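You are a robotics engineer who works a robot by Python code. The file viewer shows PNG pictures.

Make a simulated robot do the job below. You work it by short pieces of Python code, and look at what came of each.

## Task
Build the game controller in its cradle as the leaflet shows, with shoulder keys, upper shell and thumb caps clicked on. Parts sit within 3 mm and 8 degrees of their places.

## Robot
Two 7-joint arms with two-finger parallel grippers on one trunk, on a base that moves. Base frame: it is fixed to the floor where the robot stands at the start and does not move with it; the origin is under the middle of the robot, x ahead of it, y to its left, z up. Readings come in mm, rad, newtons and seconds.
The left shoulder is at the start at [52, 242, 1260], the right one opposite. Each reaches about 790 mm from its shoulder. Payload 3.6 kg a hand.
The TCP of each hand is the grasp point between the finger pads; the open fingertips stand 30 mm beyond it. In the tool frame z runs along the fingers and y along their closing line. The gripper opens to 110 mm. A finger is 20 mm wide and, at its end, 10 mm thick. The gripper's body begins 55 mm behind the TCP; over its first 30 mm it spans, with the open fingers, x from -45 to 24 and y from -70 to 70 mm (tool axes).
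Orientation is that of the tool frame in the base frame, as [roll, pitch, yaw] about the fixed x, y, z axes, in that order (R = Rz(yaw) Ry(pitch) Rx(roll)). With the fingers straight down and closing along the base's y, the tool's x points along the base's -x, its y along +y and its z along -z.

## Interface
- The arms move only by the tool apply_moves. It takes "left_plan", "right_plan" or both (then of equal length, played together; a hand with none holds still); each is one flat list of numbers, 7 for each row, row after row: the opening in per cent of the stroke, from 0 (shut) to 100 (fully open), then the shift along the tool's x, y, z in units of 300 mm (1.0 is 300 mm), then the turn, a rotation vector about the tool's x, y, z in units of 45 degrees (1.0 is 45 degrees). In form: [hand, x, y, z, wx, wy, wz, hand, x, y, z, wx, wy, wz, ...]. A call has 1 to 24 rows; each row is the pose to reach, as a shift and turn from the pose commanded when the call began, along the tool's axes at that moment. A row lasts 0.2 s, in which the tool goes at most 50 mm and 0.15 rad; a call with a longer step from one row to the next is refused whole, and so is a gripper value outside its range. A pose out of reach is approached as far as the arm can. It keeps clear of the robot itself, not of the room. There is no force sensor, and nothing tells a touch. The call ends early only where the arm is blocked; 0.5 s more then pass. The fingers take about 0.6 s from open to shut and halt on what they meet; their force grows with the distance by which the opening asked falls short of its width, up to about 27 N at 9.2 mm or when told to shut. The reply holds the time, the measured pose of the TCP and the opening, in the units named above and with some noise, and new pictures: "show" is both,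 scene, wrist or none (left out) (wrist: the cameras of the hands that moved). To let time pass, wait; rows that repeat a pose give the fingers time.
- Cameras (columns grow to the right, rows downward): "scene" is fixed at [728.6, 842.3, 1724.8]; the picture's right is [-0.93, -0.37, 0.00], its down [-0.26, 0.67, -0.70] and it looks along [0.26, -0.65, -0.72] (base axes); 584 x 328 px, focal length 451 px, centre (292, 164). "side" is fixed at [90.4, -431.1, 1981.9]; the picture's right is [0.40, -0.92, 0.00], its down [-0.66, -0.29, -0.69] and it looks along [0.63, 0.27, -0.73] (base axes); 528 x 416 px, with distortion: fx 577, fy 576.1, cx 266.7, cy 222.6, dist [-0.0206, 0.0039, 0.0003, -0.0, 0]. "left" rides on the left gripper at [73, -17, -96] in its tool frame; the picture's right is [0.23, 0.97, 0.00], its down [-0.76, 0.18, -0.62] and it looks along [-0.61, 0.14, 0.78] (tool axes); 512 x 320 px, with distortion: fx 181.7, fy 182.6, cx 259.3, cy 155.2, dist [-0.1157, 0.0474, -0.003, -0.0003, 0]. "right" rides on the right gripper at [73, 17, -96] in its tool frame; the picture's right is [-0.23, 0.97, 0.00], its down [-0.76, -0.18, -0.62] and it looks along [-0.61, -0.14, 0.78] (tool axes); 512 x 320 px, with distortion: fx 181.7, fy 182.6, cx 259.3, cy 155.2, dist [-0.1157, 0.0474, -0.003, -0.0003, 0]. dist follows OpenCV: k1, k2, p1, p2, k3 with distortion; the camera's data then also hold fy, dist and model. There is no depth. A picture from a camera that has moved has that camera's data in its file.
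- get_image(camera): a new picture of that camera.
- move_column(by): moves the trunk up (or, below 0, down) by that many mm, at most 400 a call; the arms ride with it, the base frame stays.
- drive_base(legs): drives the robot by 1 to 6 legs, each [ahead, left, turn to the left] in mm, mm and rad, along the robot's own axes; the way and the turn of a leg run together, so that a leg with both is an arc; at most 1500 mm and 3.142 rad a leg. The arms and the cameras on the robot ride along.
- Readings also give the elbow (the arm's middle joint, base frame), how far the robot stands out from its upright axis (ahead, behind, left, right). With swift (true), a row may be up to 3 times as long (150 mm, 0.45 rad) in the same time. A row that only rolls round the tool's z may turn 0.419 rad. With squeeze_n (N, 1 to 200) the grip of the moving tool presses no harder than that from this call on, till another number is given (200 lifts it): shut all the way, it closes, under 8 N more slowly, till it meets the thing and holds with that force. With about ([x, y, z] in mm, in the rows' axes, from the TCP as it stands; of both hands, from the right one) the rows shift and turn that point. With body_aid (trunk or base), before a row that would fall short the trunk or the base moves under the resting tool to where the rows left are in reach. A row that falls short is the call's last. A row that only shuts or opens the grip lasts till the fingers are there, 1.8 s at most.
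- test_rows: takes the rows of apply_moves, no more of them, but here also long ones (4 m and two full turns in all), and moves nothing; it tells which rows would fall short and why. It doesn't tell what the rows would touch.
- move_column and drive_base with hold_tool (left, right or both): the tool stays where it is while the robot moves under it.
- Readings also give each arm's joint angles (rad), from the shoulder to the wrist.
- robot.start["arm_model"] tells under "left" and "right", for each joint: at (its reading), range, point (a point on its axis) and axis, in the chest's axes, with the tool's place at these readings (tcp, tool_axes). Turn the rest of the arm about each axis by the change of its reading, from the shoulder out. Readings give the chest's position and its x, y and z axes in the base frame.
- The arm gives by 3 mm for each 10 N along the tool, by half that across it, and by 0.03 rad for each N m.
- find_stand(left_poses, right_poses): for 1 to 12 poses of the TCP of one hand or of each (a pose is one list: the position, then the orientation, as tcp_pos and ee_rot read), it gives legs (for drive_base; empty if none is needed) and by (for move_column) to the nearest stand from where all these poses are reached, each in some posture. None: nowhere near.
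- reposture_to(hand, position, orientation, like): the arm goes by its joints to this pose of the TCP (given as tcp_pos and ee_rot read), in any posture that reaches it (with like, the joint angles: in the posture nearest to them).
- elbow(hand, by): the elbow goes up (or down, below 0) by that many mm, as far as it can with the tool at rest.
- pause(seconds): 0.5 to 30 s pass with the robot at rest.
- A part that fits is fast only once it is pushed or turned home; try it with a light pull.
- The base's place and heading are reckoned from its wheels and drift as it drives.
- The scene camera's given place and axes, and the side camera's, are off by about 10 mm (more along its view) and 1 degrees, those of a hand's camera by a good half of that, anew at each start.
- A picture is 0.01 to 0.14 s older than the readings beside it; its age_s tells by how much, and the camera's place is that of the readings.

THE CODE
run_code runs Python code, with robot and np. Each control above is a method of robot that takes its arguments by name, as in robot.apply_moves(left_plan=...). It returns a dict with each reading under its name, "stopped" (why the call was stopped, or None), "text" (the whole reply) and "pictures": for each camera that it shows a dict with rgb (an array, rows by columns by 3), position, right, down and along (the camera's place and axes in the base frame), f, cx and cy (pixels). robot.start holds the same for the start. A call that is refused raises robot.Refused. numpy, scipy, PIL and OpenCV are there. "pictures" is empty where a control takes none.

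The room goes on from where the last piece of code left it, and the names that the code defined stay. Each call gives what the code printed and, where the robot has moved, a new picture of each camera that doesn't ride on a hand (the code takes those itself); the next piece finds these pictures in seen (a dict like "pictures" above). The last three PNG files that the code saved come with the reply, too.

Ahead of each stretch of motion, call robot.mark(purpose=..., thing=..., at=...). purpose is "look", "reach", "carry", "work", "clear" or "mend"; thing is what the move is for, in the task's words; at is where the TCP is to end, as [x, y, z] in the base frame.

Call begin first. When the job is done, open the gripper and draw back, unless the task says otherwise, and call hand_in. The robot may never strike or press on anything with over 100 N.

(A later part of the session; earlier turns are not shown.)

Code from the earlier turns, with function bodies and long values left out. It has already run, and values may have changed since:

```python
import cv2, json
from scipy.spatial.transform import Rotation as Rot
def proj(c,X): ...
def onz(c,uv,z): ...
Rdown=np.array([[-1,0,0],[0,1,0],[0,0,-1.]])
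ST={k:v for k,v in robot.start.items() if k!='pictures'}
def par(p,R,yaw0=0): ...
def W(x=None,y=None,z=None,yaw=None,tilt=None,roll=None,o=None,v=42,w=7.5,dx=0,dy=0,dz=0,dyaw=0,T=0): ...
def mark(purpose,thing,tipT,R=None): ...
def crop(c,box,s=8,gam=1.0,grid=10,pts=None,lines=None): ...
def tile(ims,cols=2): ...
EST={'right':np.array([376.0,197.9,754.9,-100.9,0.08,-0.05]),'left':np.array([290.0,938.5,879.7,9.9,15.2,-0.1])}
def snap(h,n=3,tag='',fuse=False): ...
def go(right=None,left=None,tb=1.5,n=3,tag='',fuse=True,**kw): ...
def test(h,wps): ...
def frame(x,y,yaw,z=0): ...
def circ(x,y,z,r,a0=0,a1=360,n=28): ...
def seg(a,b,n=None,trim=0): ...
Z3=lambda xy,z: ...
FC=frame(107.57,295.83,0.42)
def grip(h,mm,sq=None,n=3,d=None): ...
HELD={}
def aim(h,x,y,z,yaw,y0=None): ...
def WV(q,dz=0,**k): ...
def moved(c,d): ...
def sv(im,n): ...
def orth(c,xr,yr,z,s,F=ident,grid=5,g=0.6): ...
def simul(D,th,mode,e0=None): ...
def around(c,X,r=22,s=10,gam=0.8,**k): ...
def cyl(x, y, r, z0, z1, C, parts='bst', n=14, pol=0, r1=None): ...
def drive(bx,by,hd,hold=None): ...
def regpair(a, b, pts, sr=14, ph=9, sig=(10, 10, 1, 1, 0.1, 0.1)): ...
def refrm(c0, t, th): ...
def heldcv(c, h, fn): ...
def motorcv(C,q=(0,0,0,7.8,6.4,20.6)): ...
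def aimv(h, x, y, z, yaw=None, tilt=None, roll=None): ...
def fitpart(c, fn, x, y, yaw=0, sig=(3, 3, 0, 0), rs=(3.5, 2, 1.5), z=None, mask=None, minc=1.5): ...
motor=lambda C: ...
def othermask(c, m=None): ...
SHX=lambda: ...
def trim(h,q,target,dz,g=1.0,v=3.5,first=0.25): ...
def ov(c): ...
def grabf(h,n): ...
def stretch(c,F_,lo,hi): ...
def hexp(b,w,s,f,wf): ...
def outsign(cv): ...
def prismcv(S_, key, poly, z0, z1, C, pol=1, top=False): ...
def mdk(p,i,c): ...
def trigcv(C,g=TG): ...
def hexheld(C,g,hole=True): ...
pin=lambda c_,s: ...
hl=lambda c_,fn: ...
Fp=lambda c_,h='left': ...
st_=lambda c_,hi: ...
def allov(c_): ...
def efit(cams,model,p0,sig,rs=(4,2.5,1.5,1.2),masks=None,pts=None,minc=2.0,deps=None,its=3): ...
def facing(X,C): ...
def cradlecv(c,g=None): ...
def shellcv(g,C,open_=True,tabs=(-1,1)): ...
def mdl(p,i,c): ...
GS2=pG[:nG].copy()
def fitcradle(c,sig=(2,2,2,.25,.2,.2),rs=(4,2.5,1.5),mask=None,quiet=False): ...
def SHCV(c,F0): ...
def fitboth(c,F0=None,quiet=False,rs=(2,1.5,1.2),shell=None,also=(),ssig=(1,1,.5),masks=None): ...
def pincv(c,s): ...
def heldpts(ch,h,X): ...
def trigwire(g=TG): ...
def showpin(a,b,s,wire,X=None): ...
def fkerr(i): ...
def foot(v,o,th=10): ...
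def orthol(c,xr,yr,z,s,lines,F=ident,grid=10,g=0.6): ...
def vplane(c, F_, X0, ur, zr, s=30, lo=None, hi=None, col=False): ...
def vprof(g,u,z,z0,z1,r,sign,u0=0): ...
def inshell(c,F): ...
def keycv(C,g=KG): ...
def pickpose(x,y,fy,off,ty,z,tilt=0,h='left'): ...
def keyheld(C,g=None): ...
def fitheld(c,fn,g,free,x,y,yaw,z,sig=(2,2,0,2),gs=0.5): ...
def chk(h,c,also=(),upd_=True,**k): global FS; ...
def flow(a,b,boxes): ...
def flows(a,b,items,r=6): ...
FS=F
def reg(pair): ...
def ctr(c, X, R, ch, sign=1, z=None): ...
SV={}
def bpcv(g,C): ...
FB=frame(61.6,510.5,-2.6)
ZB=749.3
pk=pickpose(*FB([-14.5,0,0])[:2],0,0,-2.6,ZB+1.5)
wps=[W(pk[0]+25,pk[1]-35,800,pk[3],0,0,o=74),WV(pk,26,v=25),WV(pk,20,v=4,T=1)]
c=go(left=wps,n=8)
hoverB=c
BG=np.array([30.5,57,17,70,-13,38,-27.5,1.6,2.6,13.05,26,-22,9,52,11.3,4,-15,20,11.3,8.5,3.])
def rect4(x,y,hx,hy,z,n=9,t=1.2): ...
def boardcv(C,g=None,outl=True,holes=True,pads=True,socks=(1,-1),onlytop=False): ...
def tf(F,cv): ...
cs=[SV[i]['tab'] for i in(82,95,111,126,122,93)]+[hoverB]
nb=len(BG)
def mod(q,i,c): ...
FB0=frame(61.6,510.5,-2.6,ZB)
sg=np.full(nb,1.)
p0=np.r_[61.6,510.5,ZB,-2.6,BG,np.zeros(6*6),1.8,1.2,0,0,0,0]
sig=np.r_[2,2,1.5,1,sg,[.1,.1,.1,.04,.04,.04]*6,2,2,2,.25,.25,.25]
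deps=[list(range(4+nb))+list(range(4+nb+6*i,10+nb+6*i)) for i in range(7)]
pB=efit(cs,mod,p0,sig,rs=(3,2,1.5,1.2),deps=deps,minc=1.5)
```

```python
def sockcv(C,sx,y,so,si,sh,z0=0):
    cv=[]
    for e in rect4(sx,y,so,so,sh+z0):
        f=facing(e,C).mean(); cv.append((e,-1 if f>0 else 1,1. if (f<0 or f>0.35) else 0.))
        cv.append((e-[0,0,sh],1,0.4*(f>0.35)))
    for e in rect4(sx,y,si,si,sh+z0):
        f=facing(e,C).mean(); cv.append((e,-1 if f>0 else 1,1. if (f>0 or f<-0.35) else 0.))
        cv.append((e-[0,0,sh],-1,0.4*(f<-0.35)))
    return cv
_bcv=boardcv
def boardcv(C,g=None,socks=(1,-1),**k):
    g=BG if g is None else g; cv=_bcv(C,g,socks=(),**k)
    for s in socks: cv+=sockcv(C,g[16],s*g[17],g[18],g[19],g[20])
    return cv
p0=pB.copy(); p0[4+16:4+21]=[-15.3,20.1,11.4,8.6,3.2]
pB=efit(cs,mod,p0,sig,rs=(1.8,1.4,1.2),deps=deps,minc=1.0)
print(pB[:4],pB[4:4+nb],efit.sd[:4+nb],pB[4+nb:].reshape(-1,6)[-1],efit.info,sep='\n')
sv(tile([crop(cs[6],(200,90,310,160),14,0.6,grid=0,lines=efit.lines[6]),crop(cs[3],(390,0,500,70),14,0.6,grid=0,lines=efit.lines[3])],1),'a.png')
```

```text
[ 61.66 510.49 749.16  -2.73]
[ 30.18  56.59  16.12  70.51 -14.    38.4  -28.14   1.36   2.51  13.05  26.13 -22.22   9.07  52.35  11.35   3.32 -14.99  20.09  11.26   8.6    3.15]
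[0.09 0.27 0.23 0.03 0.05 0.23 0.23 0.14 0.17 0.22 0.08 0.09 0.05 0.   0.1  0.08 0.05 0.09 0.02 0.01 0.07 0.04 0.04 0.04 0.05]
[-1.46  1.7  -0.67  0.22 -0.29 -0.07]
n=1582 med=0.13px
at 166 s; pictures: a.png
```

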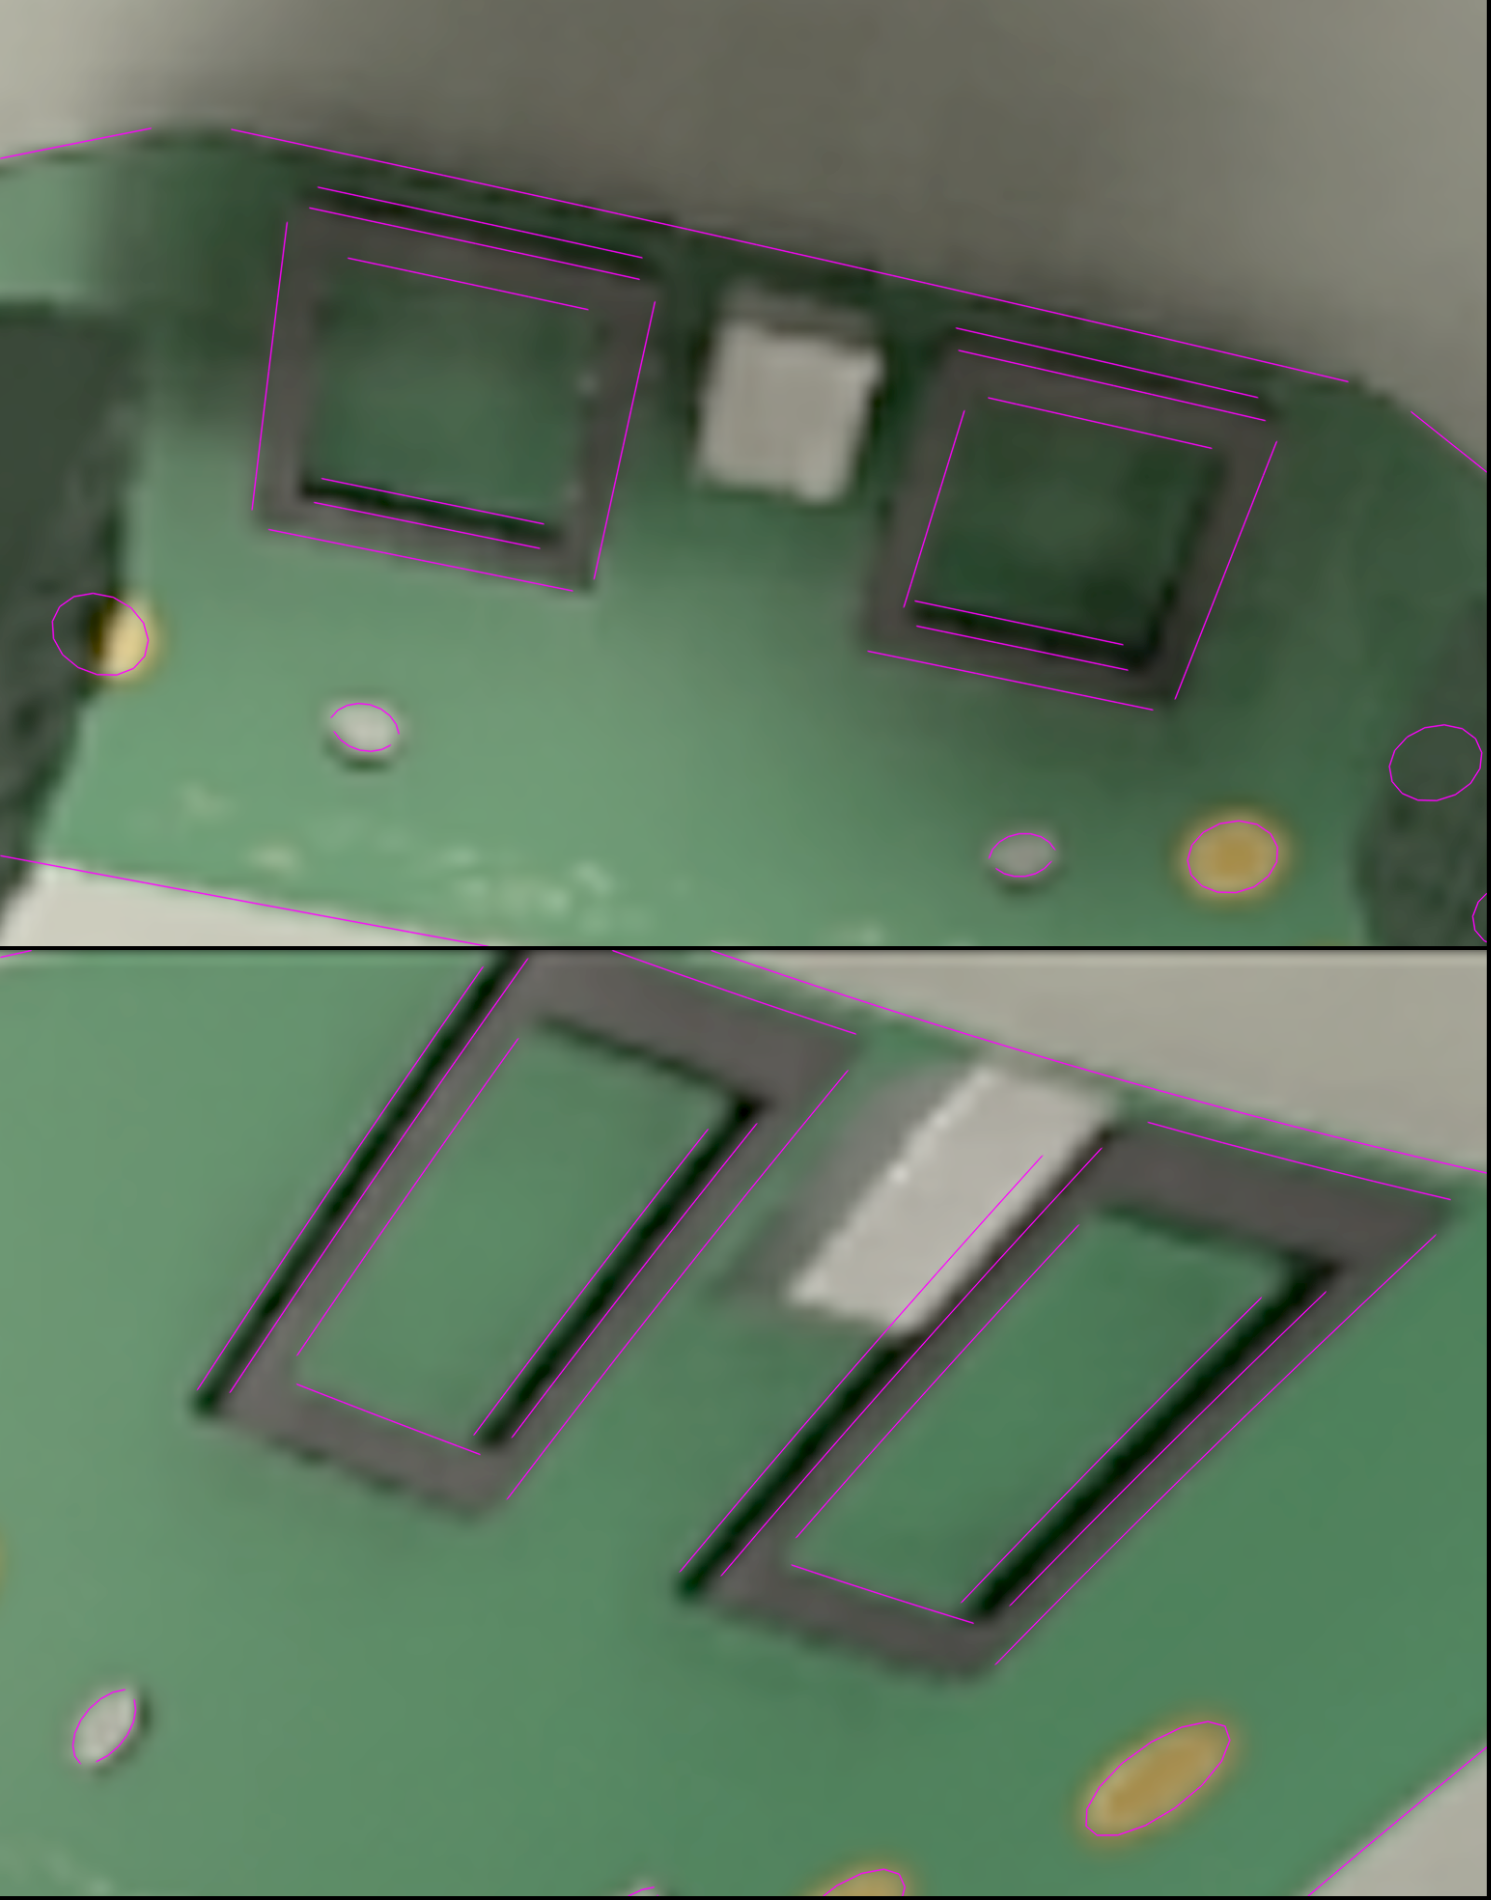

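```python
BG=pB[4:4+nb]*0.995; BG[9]=13.05; BG[[0,2,4,6,12,16]]+=13.05*0.005; print(BG)
def fitboard(c,F0,sig=(2,2,2,1,0,0),rs=(2.5,1.5,1.2),mask=None,**k):
    # returns x,y,z,yaw,pitch,roll of the board's top
    cv=boardcv(F0.inv(c['position']),**k)
    def P(q): R=Rot.from_euler('ZYX',q[3:6],degrees=True).as_matrix(); return lambda X:X@R.T+q[:3]
    q=efit([c],lambda q,i,c:(c,tf(P(q),cv)),[F0.a[0],F0.a[1],F0.a[3],F0.a[2],0,0],sig,rs=rs,masks=None if mask is None else [mask],minc=1.0); print('board',q,'sd',efit.sd,efit.info); return q
q=fitboard(hoverB,frame(63,508.8,-2.9,750.5),sig=(2,2,2,1,.2,.2))
FBe=frame(q[0],q[1],q[3],q[2]); pk=pickpose(*FBe([-14.5,0,0])[:2],0,0,q[3],q[2]+0.3); pk[4:]=EST['left'][4:]; print(pk,EST['left'])
c=go(left=[WV(pk,13,v=9,T=1,o=70),WV(pk,3,v=6),WV(pk,0,v=2.5),W(T=1)],tb=0.7,fuse=False,n=8); lowB=c
q=fitboard(c,FBe,sig=(2,2,2,1,.2,.2)); print(fkerr(c['id']), c['R'].T@(frame(q[0],q[1],q[3],q[2])([-15,0,0])-c['p'])-[0,0,30])
sv(crop(c,(160,85,350,200),9,0.6,grid=0,lines=efit.lines[0]),'a.png')
```

```text
[ 30.09  56.31  16.1   70.15 -13.86  38.2  -27.94   1.35   2.49  13.05  26.   -22.11   9.09  52.08  11.3    3.3  -14.85  19.99  11.21   8.55   3.14]
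board [ 62.56 508.69 750.86  -3.02  -0.08  -0.  ] sd [0.14 0.07 0.21 0.12 0.14 0.16] n=254 med=0.14px
[ 48.11 510.11 751.16  -3.02   0.18  -0.07] [ 46.87 511.82 770.72  -2.52   0.18  -0.07]
left #129 t=167.1 rows=6 est [ 48.11 510.11 751.16  -3.02   0.18  -0.07] meas-pred [ 0.54 -0.13  0.08 -0.04  0.08  0.03] open 70.3 q [ 0.71  0.81 -1.61  2.2   1.1  -1.68  2.45] chz 1241.8
board [ 61.75 509.49 750.85  -2.82  -0.14   0.1 ] sd [0.13 0.07 0.18 0.15 0.12 0.17] n=226 med=0.12px
[-2.46 -0.83  2.25 -0.02 -0.02 -0.06] [1.35 0.05 0.3 ]
at 167 s; pictures: scene, side, a.png
```

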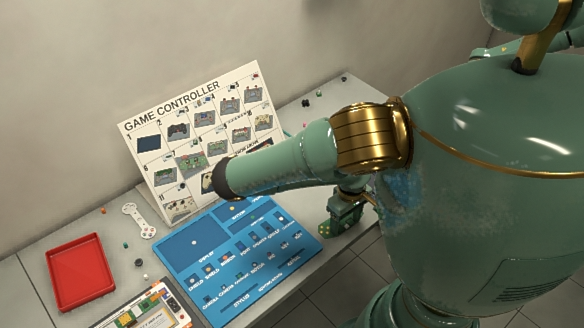

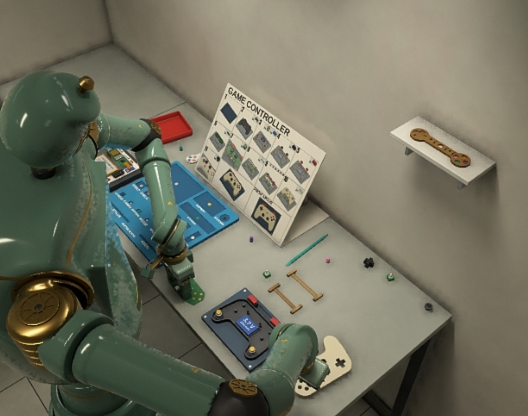

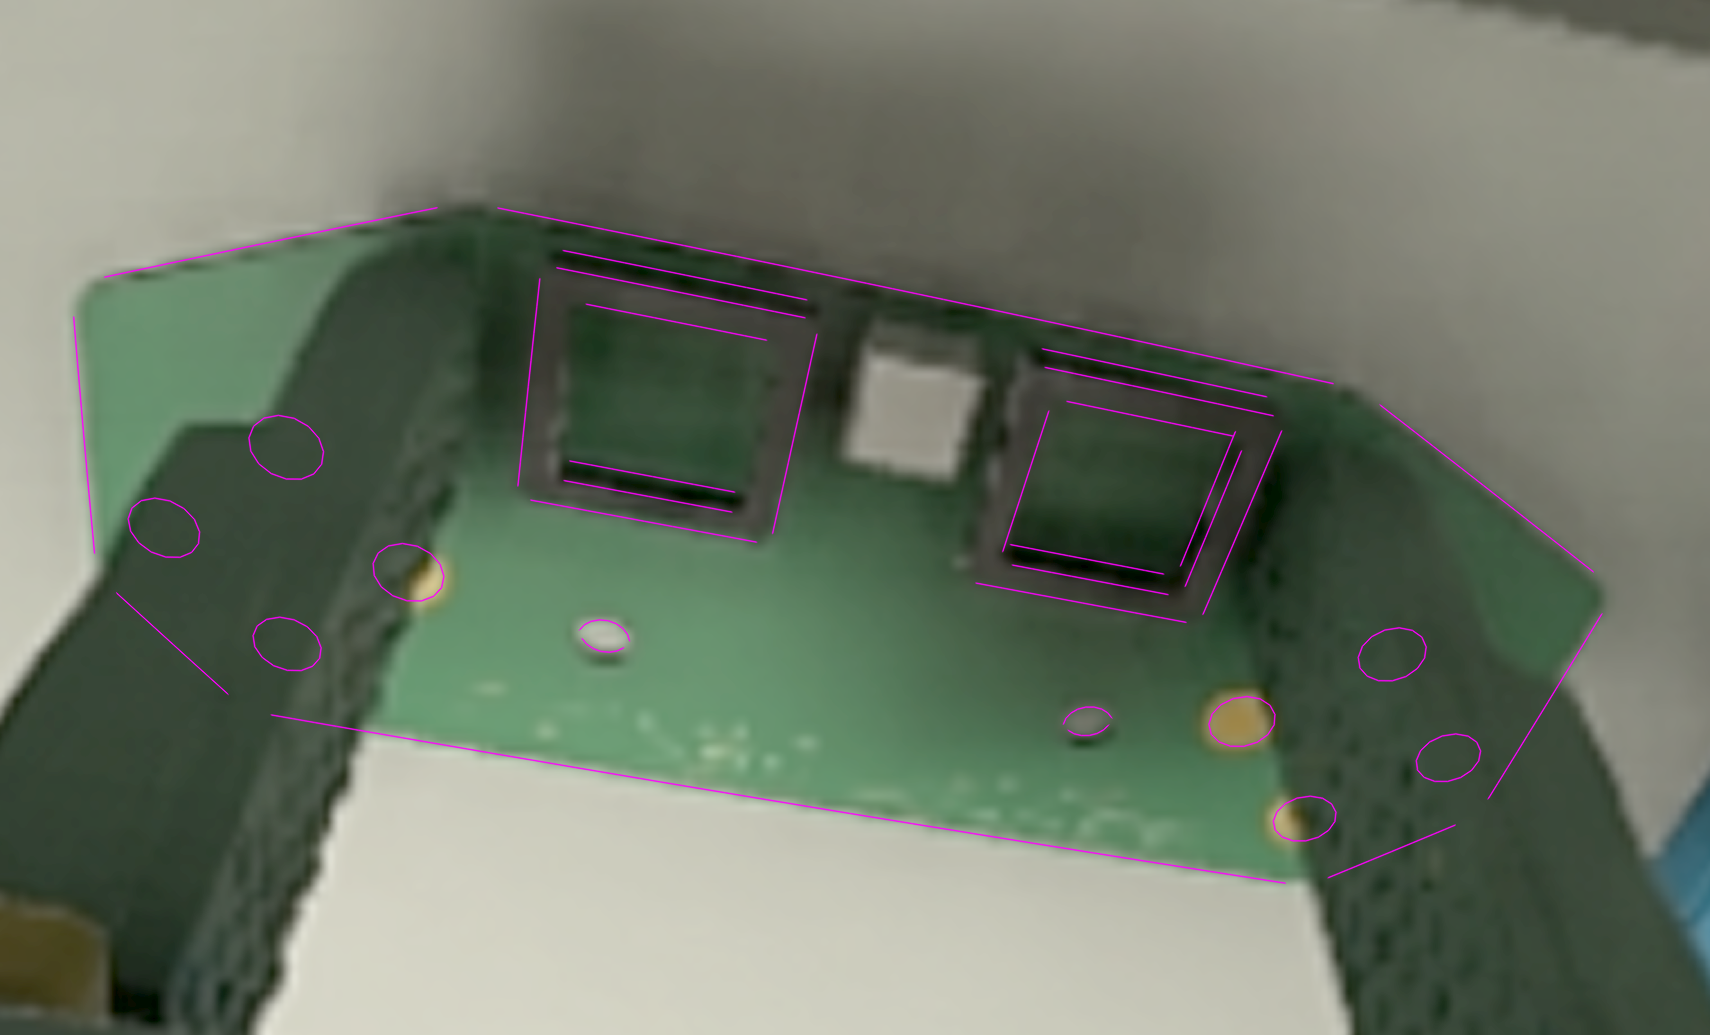

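```python
c=grip('left',0,18,n=8,d=[0,0,-0.7]); gripB=c
q=fitboard(c,frame(q[0],q[1],q[3],q[2]),sig=(2,2,2,1,.3,.3)); print(fkerr(c['id']), c['R'].T@(frame(q[0],q[1],q[3],q[2])([-15,0,0])-c['p'])-[0,0,30])
sv(crop(c,(160,85,350,200),9,0.6,grid=0,lines=efit.lines[0]),'a.png')
def hold6(h,c,q):
    HELD[h]=(c['R'].T@(np.array(q[:3])-c['p']),c['R'].T@Rot.from_euler('ZYX',q[3:6],degrees=True).as_matrix()); print('held',HELD[h][0]-[0,0,30],'ypr rel',Rot.from_matrix(Rdown@HELD[h][1]).as_euler('ZYX',degrees=True))
hold6('left',c,q)
```

```text
left #130 t=168.1 grip -> 61.7 meas-pred [ 0.57  0.48  0.93 -0.07  0.07  0.14]
board [ 62.09 508.9  750.1   -3.07  -0.17   0.08] sd [0.15 0.09 0.21 0.17 0.15 0.2 ] n=191 med=0.09px
[-1.84  0.58  2.85 -0.02  0.03  0.16] [ 0.98 -0.45  0.35]
held [-14.02  -0.46   0.4 ] ypr rel [-0.05  0.02  0.16]
at 168 s; pictures: scene, side, a.png
```

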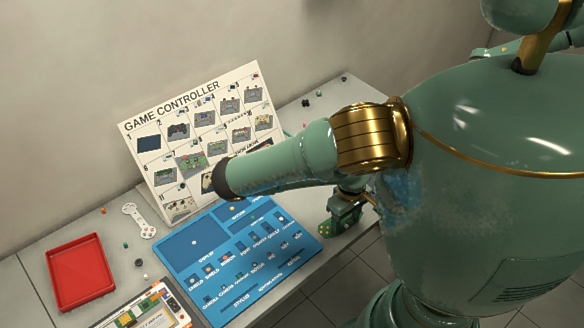

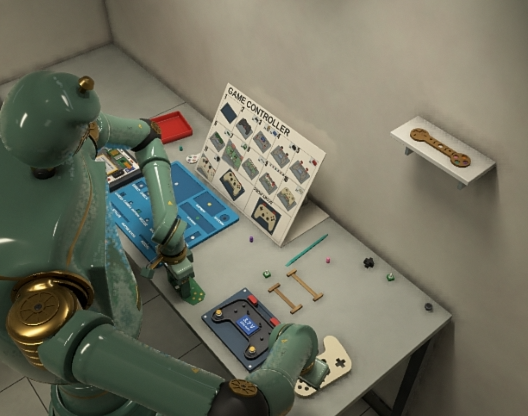

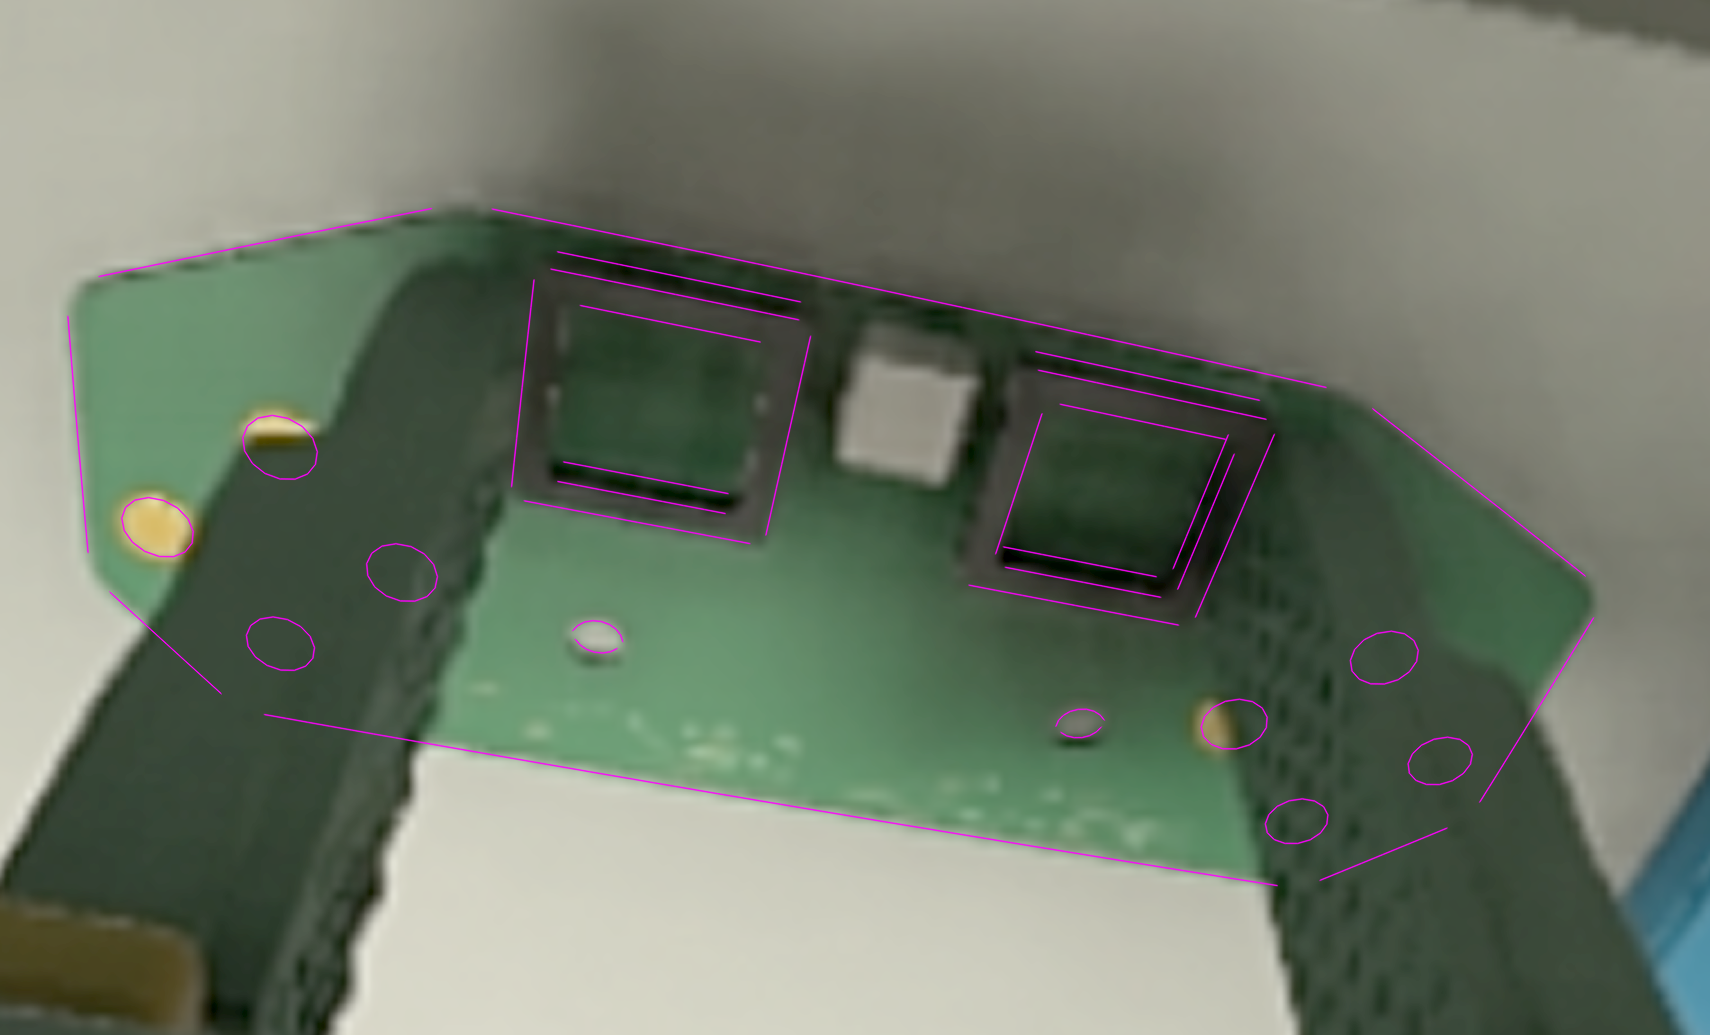

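```python
def bpoly(g=None):
    g=BG if g is None else g; xf,yf,x1,yw,x2,yr,xr=g[:7]; return np.array([(xf,-yf),(xf,yf),(x1,yw),(x2,yw),(xr,yr),(xr,-yr),(x2,-yw),(x1,-yw)])
def maskout(c,m,X,grow=3):
    k=np.zeros_like(m); cv2.fillConvexPoly(k,cv2.convexHull(proj(c,X).round().astype(np.int32)),1); k=cv2.dilate(k,np.ones((2*grow+1,2*grow+1),np.uint8)); m=m.copy(); m[k>0]=0; return m
def keymask(c,m):
    for s in(1,-1): m=maskout(c,m,FS([[x,s*43.85+y,z] for x in(36.6,53) for y in(-14,14) for z in(764,782)]),1)
    return m
P=FS([0,0,791.0]); tg=aim('left',*P,FS.a[2]); tg[4:]=0; print(tg)
wps=[W(dz=12,v=7),W(dz=38,dx=6,dy=-10,v=22),W(tg[0],tg[1]+14,tg[2]+14,tg[3],0,0,v=36),WV(tg,6,v=10),WV(tg,0,v=3.5),W(T=0.5)]
r=test('left',wps)
if 'every row' in r['text']:
    mark('carry','circuit board',tg+[0,0,-17,0,0,0])
    c=go(left=wps,tb=1.2,n=8); cR=snap('right',8); print(fkerr(c['id']))
    sv(tile([crop(c,(110,0,410,200),6,0.6,grid=0),crop(cR,(320,20,512,150),8,0.6,grid=0)],1),'a.png')
```

```text
[103.82 297.1  791.4    0.18   0.     0.  ]
left 15 every row is in reach
left #131 t=171.2 rows=14 est [104.76 297.6  790.87   0.13  -0.15   0.01] meas-pred [ 1.67  0.88 -0.94 -0.08 -0.26  0.01] open 61.7 q [ 0.98  0.24 -1.46  1.61  1.48 -1.85  2.44] chz 1241.8
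[-1.31  1.09  1.16 -0.09 -0.24  0.05]
at 171 s; pictures: scene, side, a.png
```

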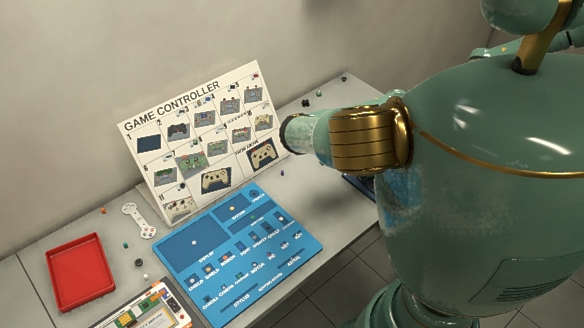

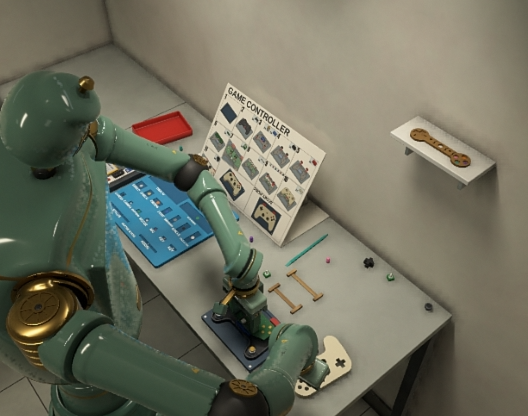

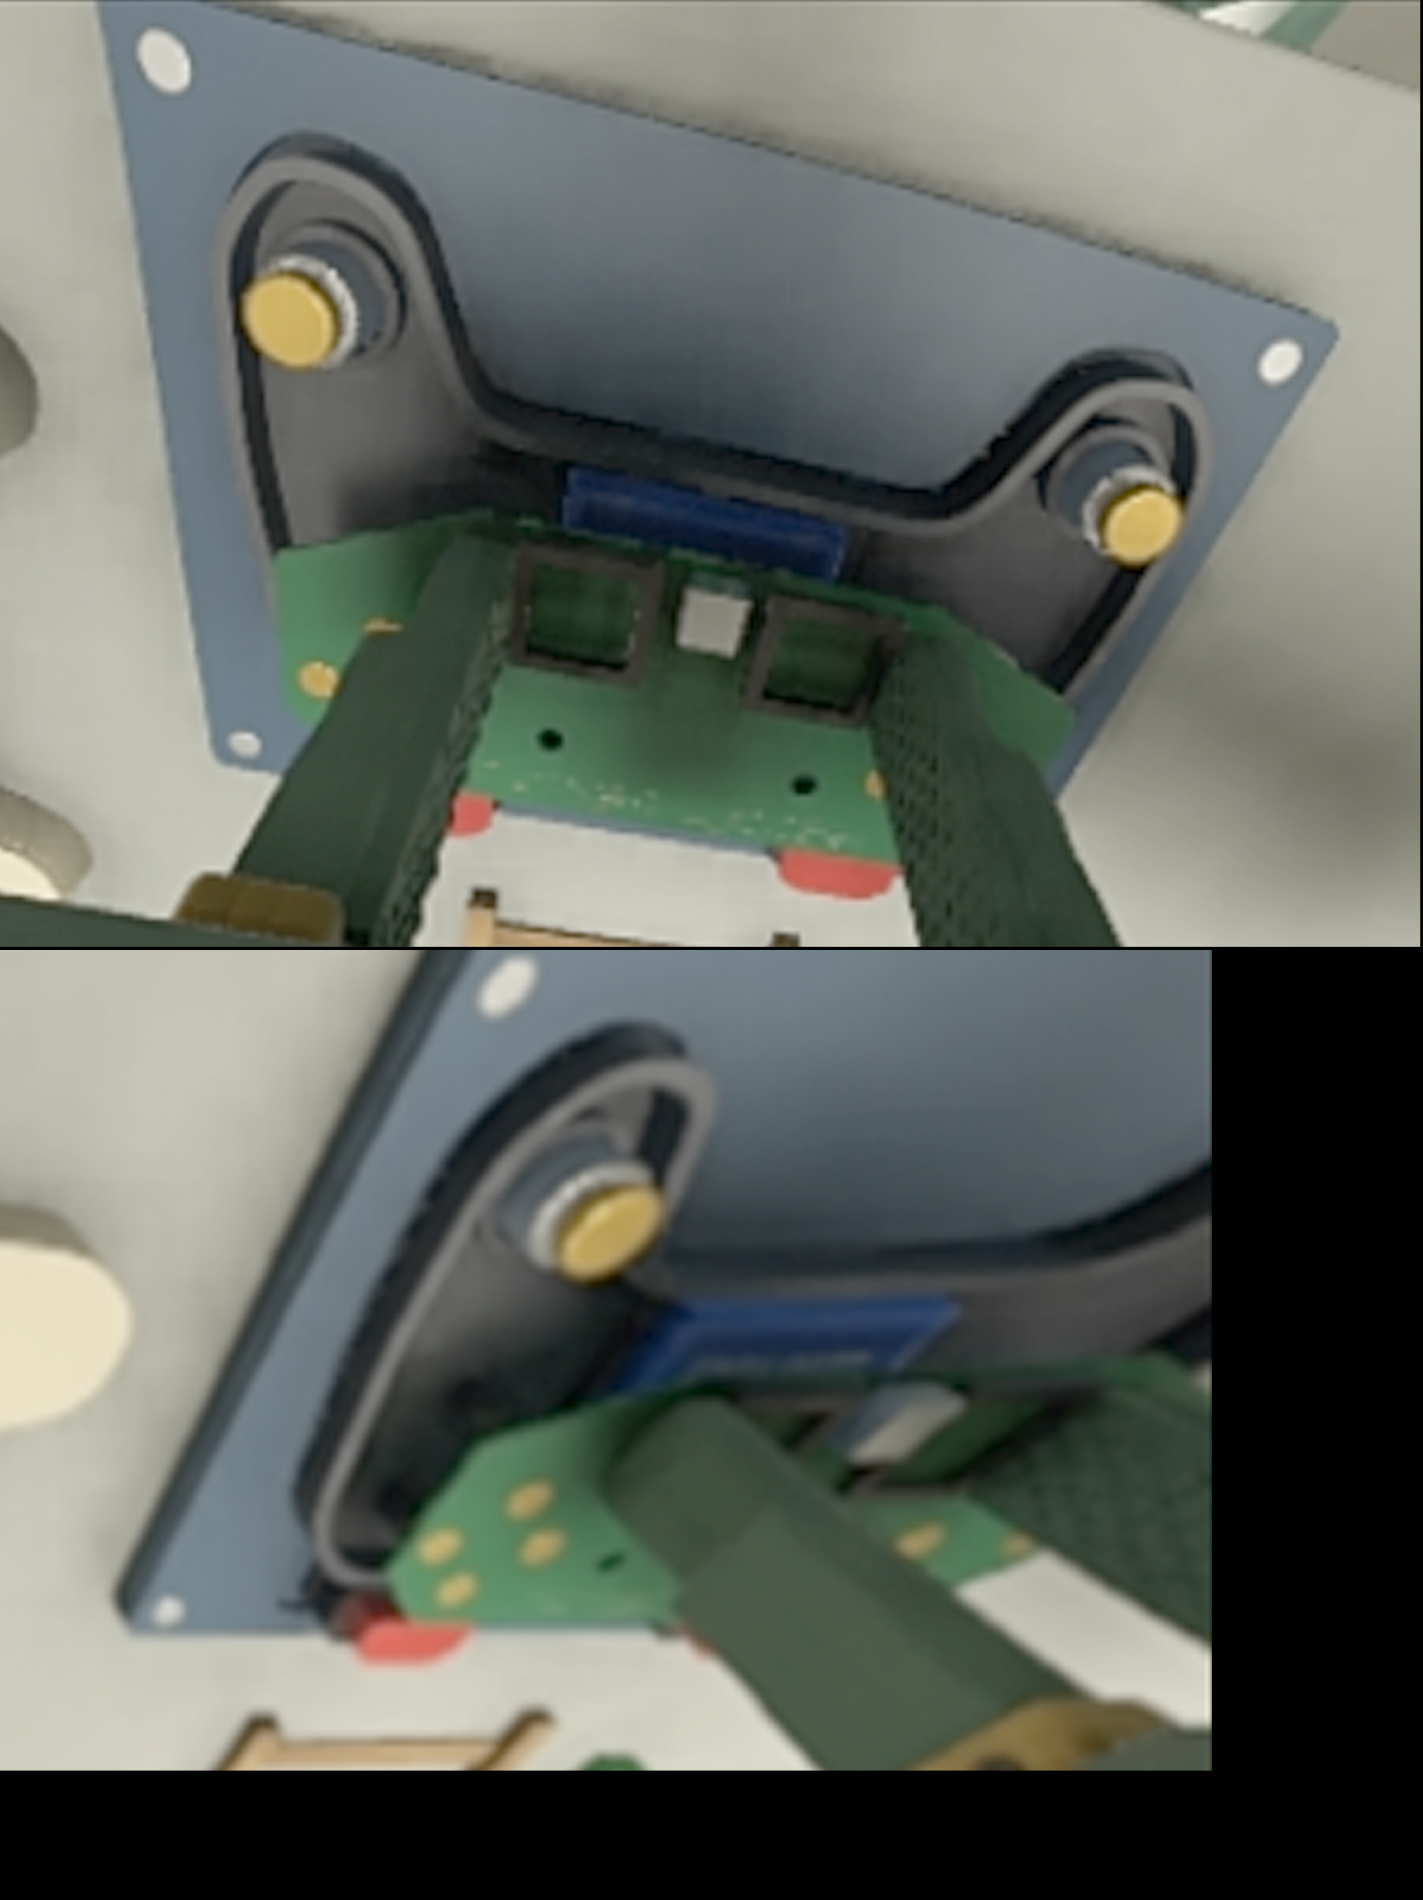

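```python
def motormask(c,m):
    for s in(1,-1): m=maskout(c,m,FS(np.r_[circ(-47,s*66.8,772,8.5),circ(-47,s*66.8,783,7)]),1)
    return m
def fitall(c,cR,partcv,occl,shell=None,hs=(.4,.4,.5,.2,.3,.3),rs=(2,1.5,1.2),extra=None,upd_=True,ssig=(1,1,.5)):
    # c: camera of the holding hand; returns the part's pose in the shell frame
    global FS
    h=c['hand']; e=fkerr(c['id']); c0=moved(c,[0,0,e[2]-1.9]) if e[2]>4.5 else c
    cs=[c0]+([cR] if cR is not None else []); X=heldpts(c0,h,occl); m0=[othermask(x) for x in cs]; m1=[keymask(x,maskout(x,m,X)) for x,m in zip(cs,m0)]
    if extra: m1=[extra(x,m) for x,m in zip(cs,m1)]
    sh=shell or (lambda a,F0:shellcv(GS2,F0.inv(a['position']),open_=False,tabs=()))
    d,F=fitboth(c0,also=cs[1:],quiet=True,masks=m1,shell=sh,ssig=ssig); c1=fitboth.cams; n=len(cs)
    cc=[cradlecv(a) for a in c1]; sc_=[sh(a,F) for a in c1]; o=c1[0]['p']+c1[0]['R']@HELD[h][0]; R=c1[0]['R']@HELD[h][1]; pc=[partcv(R.T@(a['position']-o)) for a in c1]
    def pose(q):
        a=moved(c1[0],q[9:15]); R=a['R']@HELD[h][1]; return a['p']+a['R']@HELD[h][0]+R@q[3:6],R@Rot.from_euler('ZYX',q[6:9],degrees=True).as_matrix()
    def mod(q,i,c):
        k=i%n; cm=moved(c,q[9+6*k:15+6*k])
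        if i<n: return cm,cc[k]+tf(frame(*q[:3]),sc_[k])
        o,R=pose(q); return cm,tf(lambda X:X@R.T+o,pc[k])
    q=efit(c1+c1,mod,np.r_[F.a[:3],np.zeros(6+6*n)],np.r_[ssig,hs,[.5,.5,.5,.1,.1,.1]*n],rs=rs,masks=m1+m0,minc=1.2)
    F=frame(*q[:3]); o,R=pose(q); fitall.cams=[moved(a,q[9+6*k:15+6*k]) for k,a in enumerate(c1)]; a=fitall.cams[0]
    out=np.r_[F.inv(o),Rot.from_matrix(R).as_euler('ZYX',degrees=True)-[F.a[2],0,0]]; fitall.held=(a['R'].T@(o-a['p']),a['R'].T@R)
    print('err',par(a['p'],a['R'],c['pred'][3])-c['par'],'fk',e[:3],'shell',FC.inv([q[0],q[1],0])[:2],round(q[2]-FC.a[2],2),'held shift',q[3:9],efit.info); print('   part in shell',out)
    if upd_: FS=F
    return out
BOCC=np.r_[Z3(bpoly(),0),Z3(bpoly(),-1.6)]
q=fitall(c,cR,boardcv,BOCC); a,b=fitall.cams; L=efit.lines
sv(tile([crop(a,(110,0,410,200),6,0.6,grid=0,lines=L[0]+[(x,1) for x in L[2]]),crop(b,(320,20,512,150),8,0.6,grid=0,lines=L[1]+[(x,1) for x in L[3]])],1),'a.png')
```

```text
err [ 0.07  0.32 -1.16  0.09 -0.29  0.16] fk [-1.31  1.09  1.16] shell [10.38  0.81] -0.24 held shift [-0.08  0.17  0.24  0.   -0.38 -0.26] n=759 med=0.16px
   part in shell [  0.83   0.96 789.44  -0.02   0.08   0.06]
at 171 s; pictures: a.png
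```

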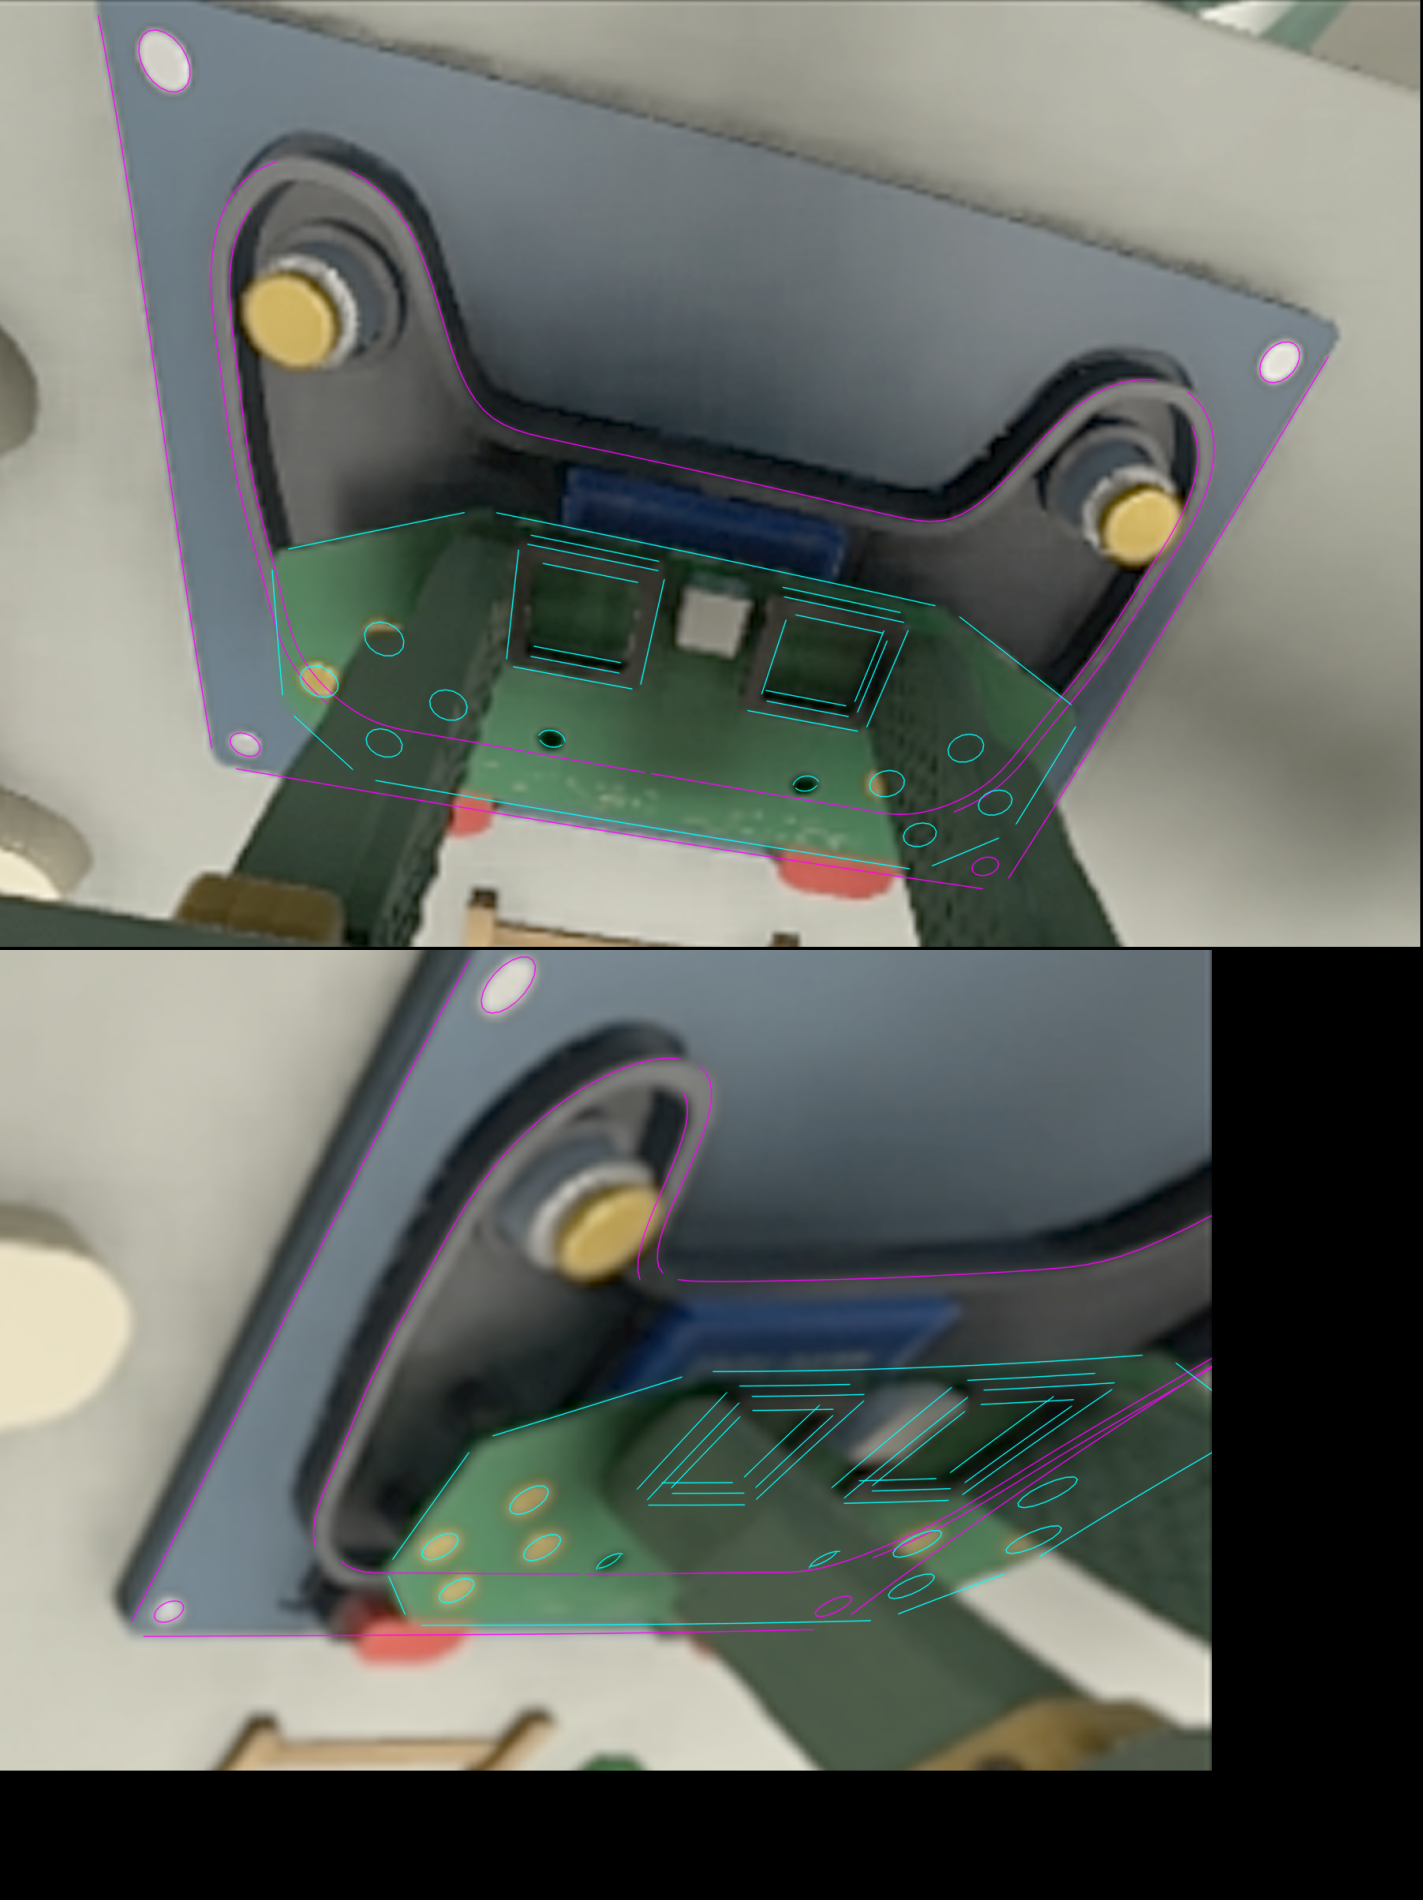

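```python
HELD['left']=fitall.held
aS=inshell(a,FS); bS=inshell(b,FS); ctr.mask=False
for y in(26,-22.1):
    X=np.array([13.05+q[0],y+q[1],q[2]]); u=ctr(aS,X,2.5,(0,1,0),-1); print(onz(aS,u,q[2])[:2]-q[:2])
ctr.mask=True
```

```text
[12.95 25.51]
[ 12.75 -22.21]
at 171 s; pictures: none, as the robot has not moved
```

```python
c=trim('left',q,(0.1,0.15),-6.2,v=2.5); cR=snap('right',5)
q=fitall(c,cR,boardcv,BOCC,hs=(.15,.15,.15,.1,.1,.1))
```

```text
left #133 t=172.3 rows=5 est [104.03 296.79 784.67   0.13  -0.15   0.01] meas-pred [ 0.22 -0.31  0.33 -0.   -0.12  0.08] open 61.7 q [ 0.97  0.23 -1.47  1.59  1.47 -1.83  2.42] chz 1241.8
err [-0.75 -0.07 -0.64  0.07 -0.33  0.17] fk [-2.38 -0.2   2.39] shell [10.37  0.84] -0.24 held shift [-0.    0.09 -0.18  0.01  0.09  0.01] n=809 med=0.15px
   part in shell [ -0.73  -0.18 783.56  -0.02   0.21   0.09]
at 172 s; pictures: scene, side
```

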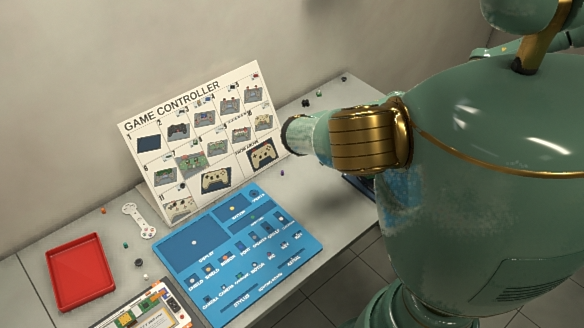

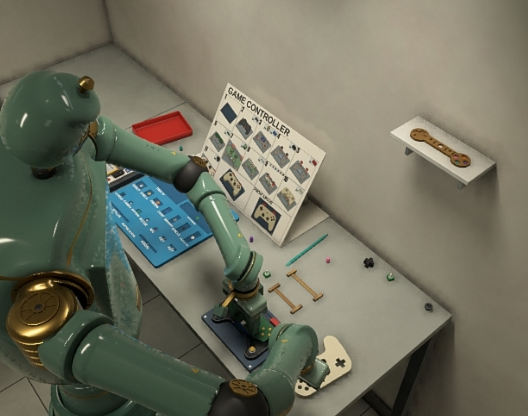

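```python
c=trim('left',q,(0.1,0.15),-5.5,g=0.55,v=2.0,first=0.15); cR=snap('right',5)
q=fitall(c,cR,boardcv,BOCC,hs=(.3,.3,.3,.1,.5,.3)); a,b=fitall.cams
sv(crop(c,(195,95,325,160),12,0.6,grid=0),'a.png')
```

```text
left #135 t=173.6 rows=5 est [104.48 296.97 779.17   0.13  -0.15   0.01] meas-pred [-0.1   0.17  0.22 -0.   -0.12  0.02] open 61.7 q [ 0.96  0.22 -1.47  1.57  1.45 -1.82  2.41] chz 1241.8
err [-0.55 -0.44 -0.54  0.06 -0.29  0.09] fk [-2.4  -0.78  2.5 ] shell [10.45  0.71] -0.32 held shift [ 0.05 -0.11 -0.1  -0.03  0.03 -0.03] n=817 med=0.14px
   part in shell [ -0.08  -0.45 778.25   0.01   0.11  -0.04]
at 174 s; pictures: scene, side, a.png
```

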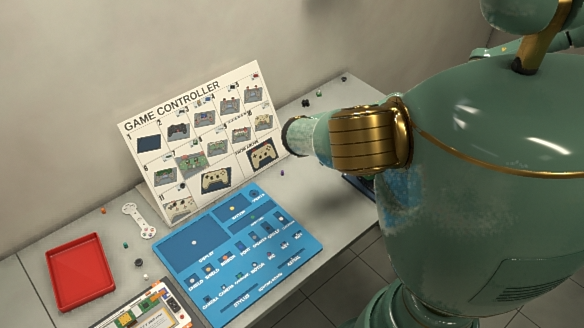

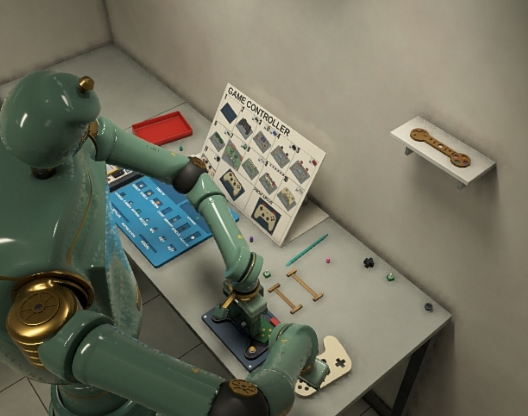

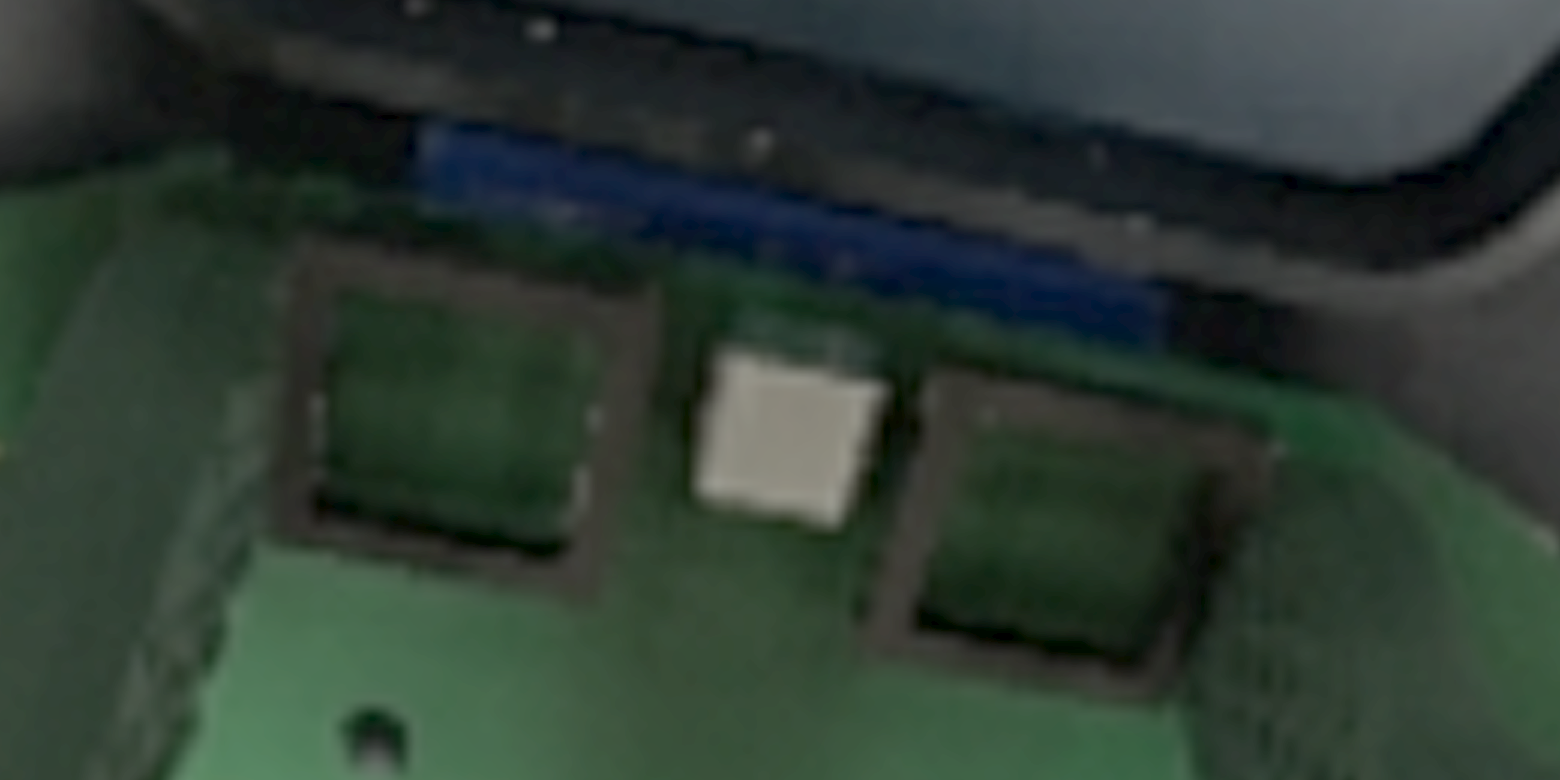

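```python
c=trim('left',q,(0.0,-0.2),-6.0,g=0.5,v=2.4); cR=snap('right',5)
q=fitall(c,cR,boardcv,BOCC,hs=(.3,.3,.3,.1,.5,.3)); a,b=fitall.cams
sv(crop(c,(160,70,350,200),9,0.6,grid=0),'a.png')
```

```text
left #137 t=174.7 rows=5 est [104.52 297.1  773.17   0.13  -0.15   0.01] meas-pred [ 0.61 -1.34  2.32 -0.   -0.    0.09] open 61.7 q [ 0.95  0.22 -1.47  1.56  1.44 -1.8   2.4 ] chz 1241.8
err [-0.44 -0.91  0.46  0.11 -0.21  0.09] fk [-2.9  -1.48  3.54] shell [10.52  0.57] -0.34 held shift [-0.13 -0.14 -0.15 -0.    1.12 -0.18] n=842 med=0.14px
   part in shell [ -0.2   -0.66 773.23   0.11   1.12  -0.19]
at 175 s; pictures: scene, side, a.png
```

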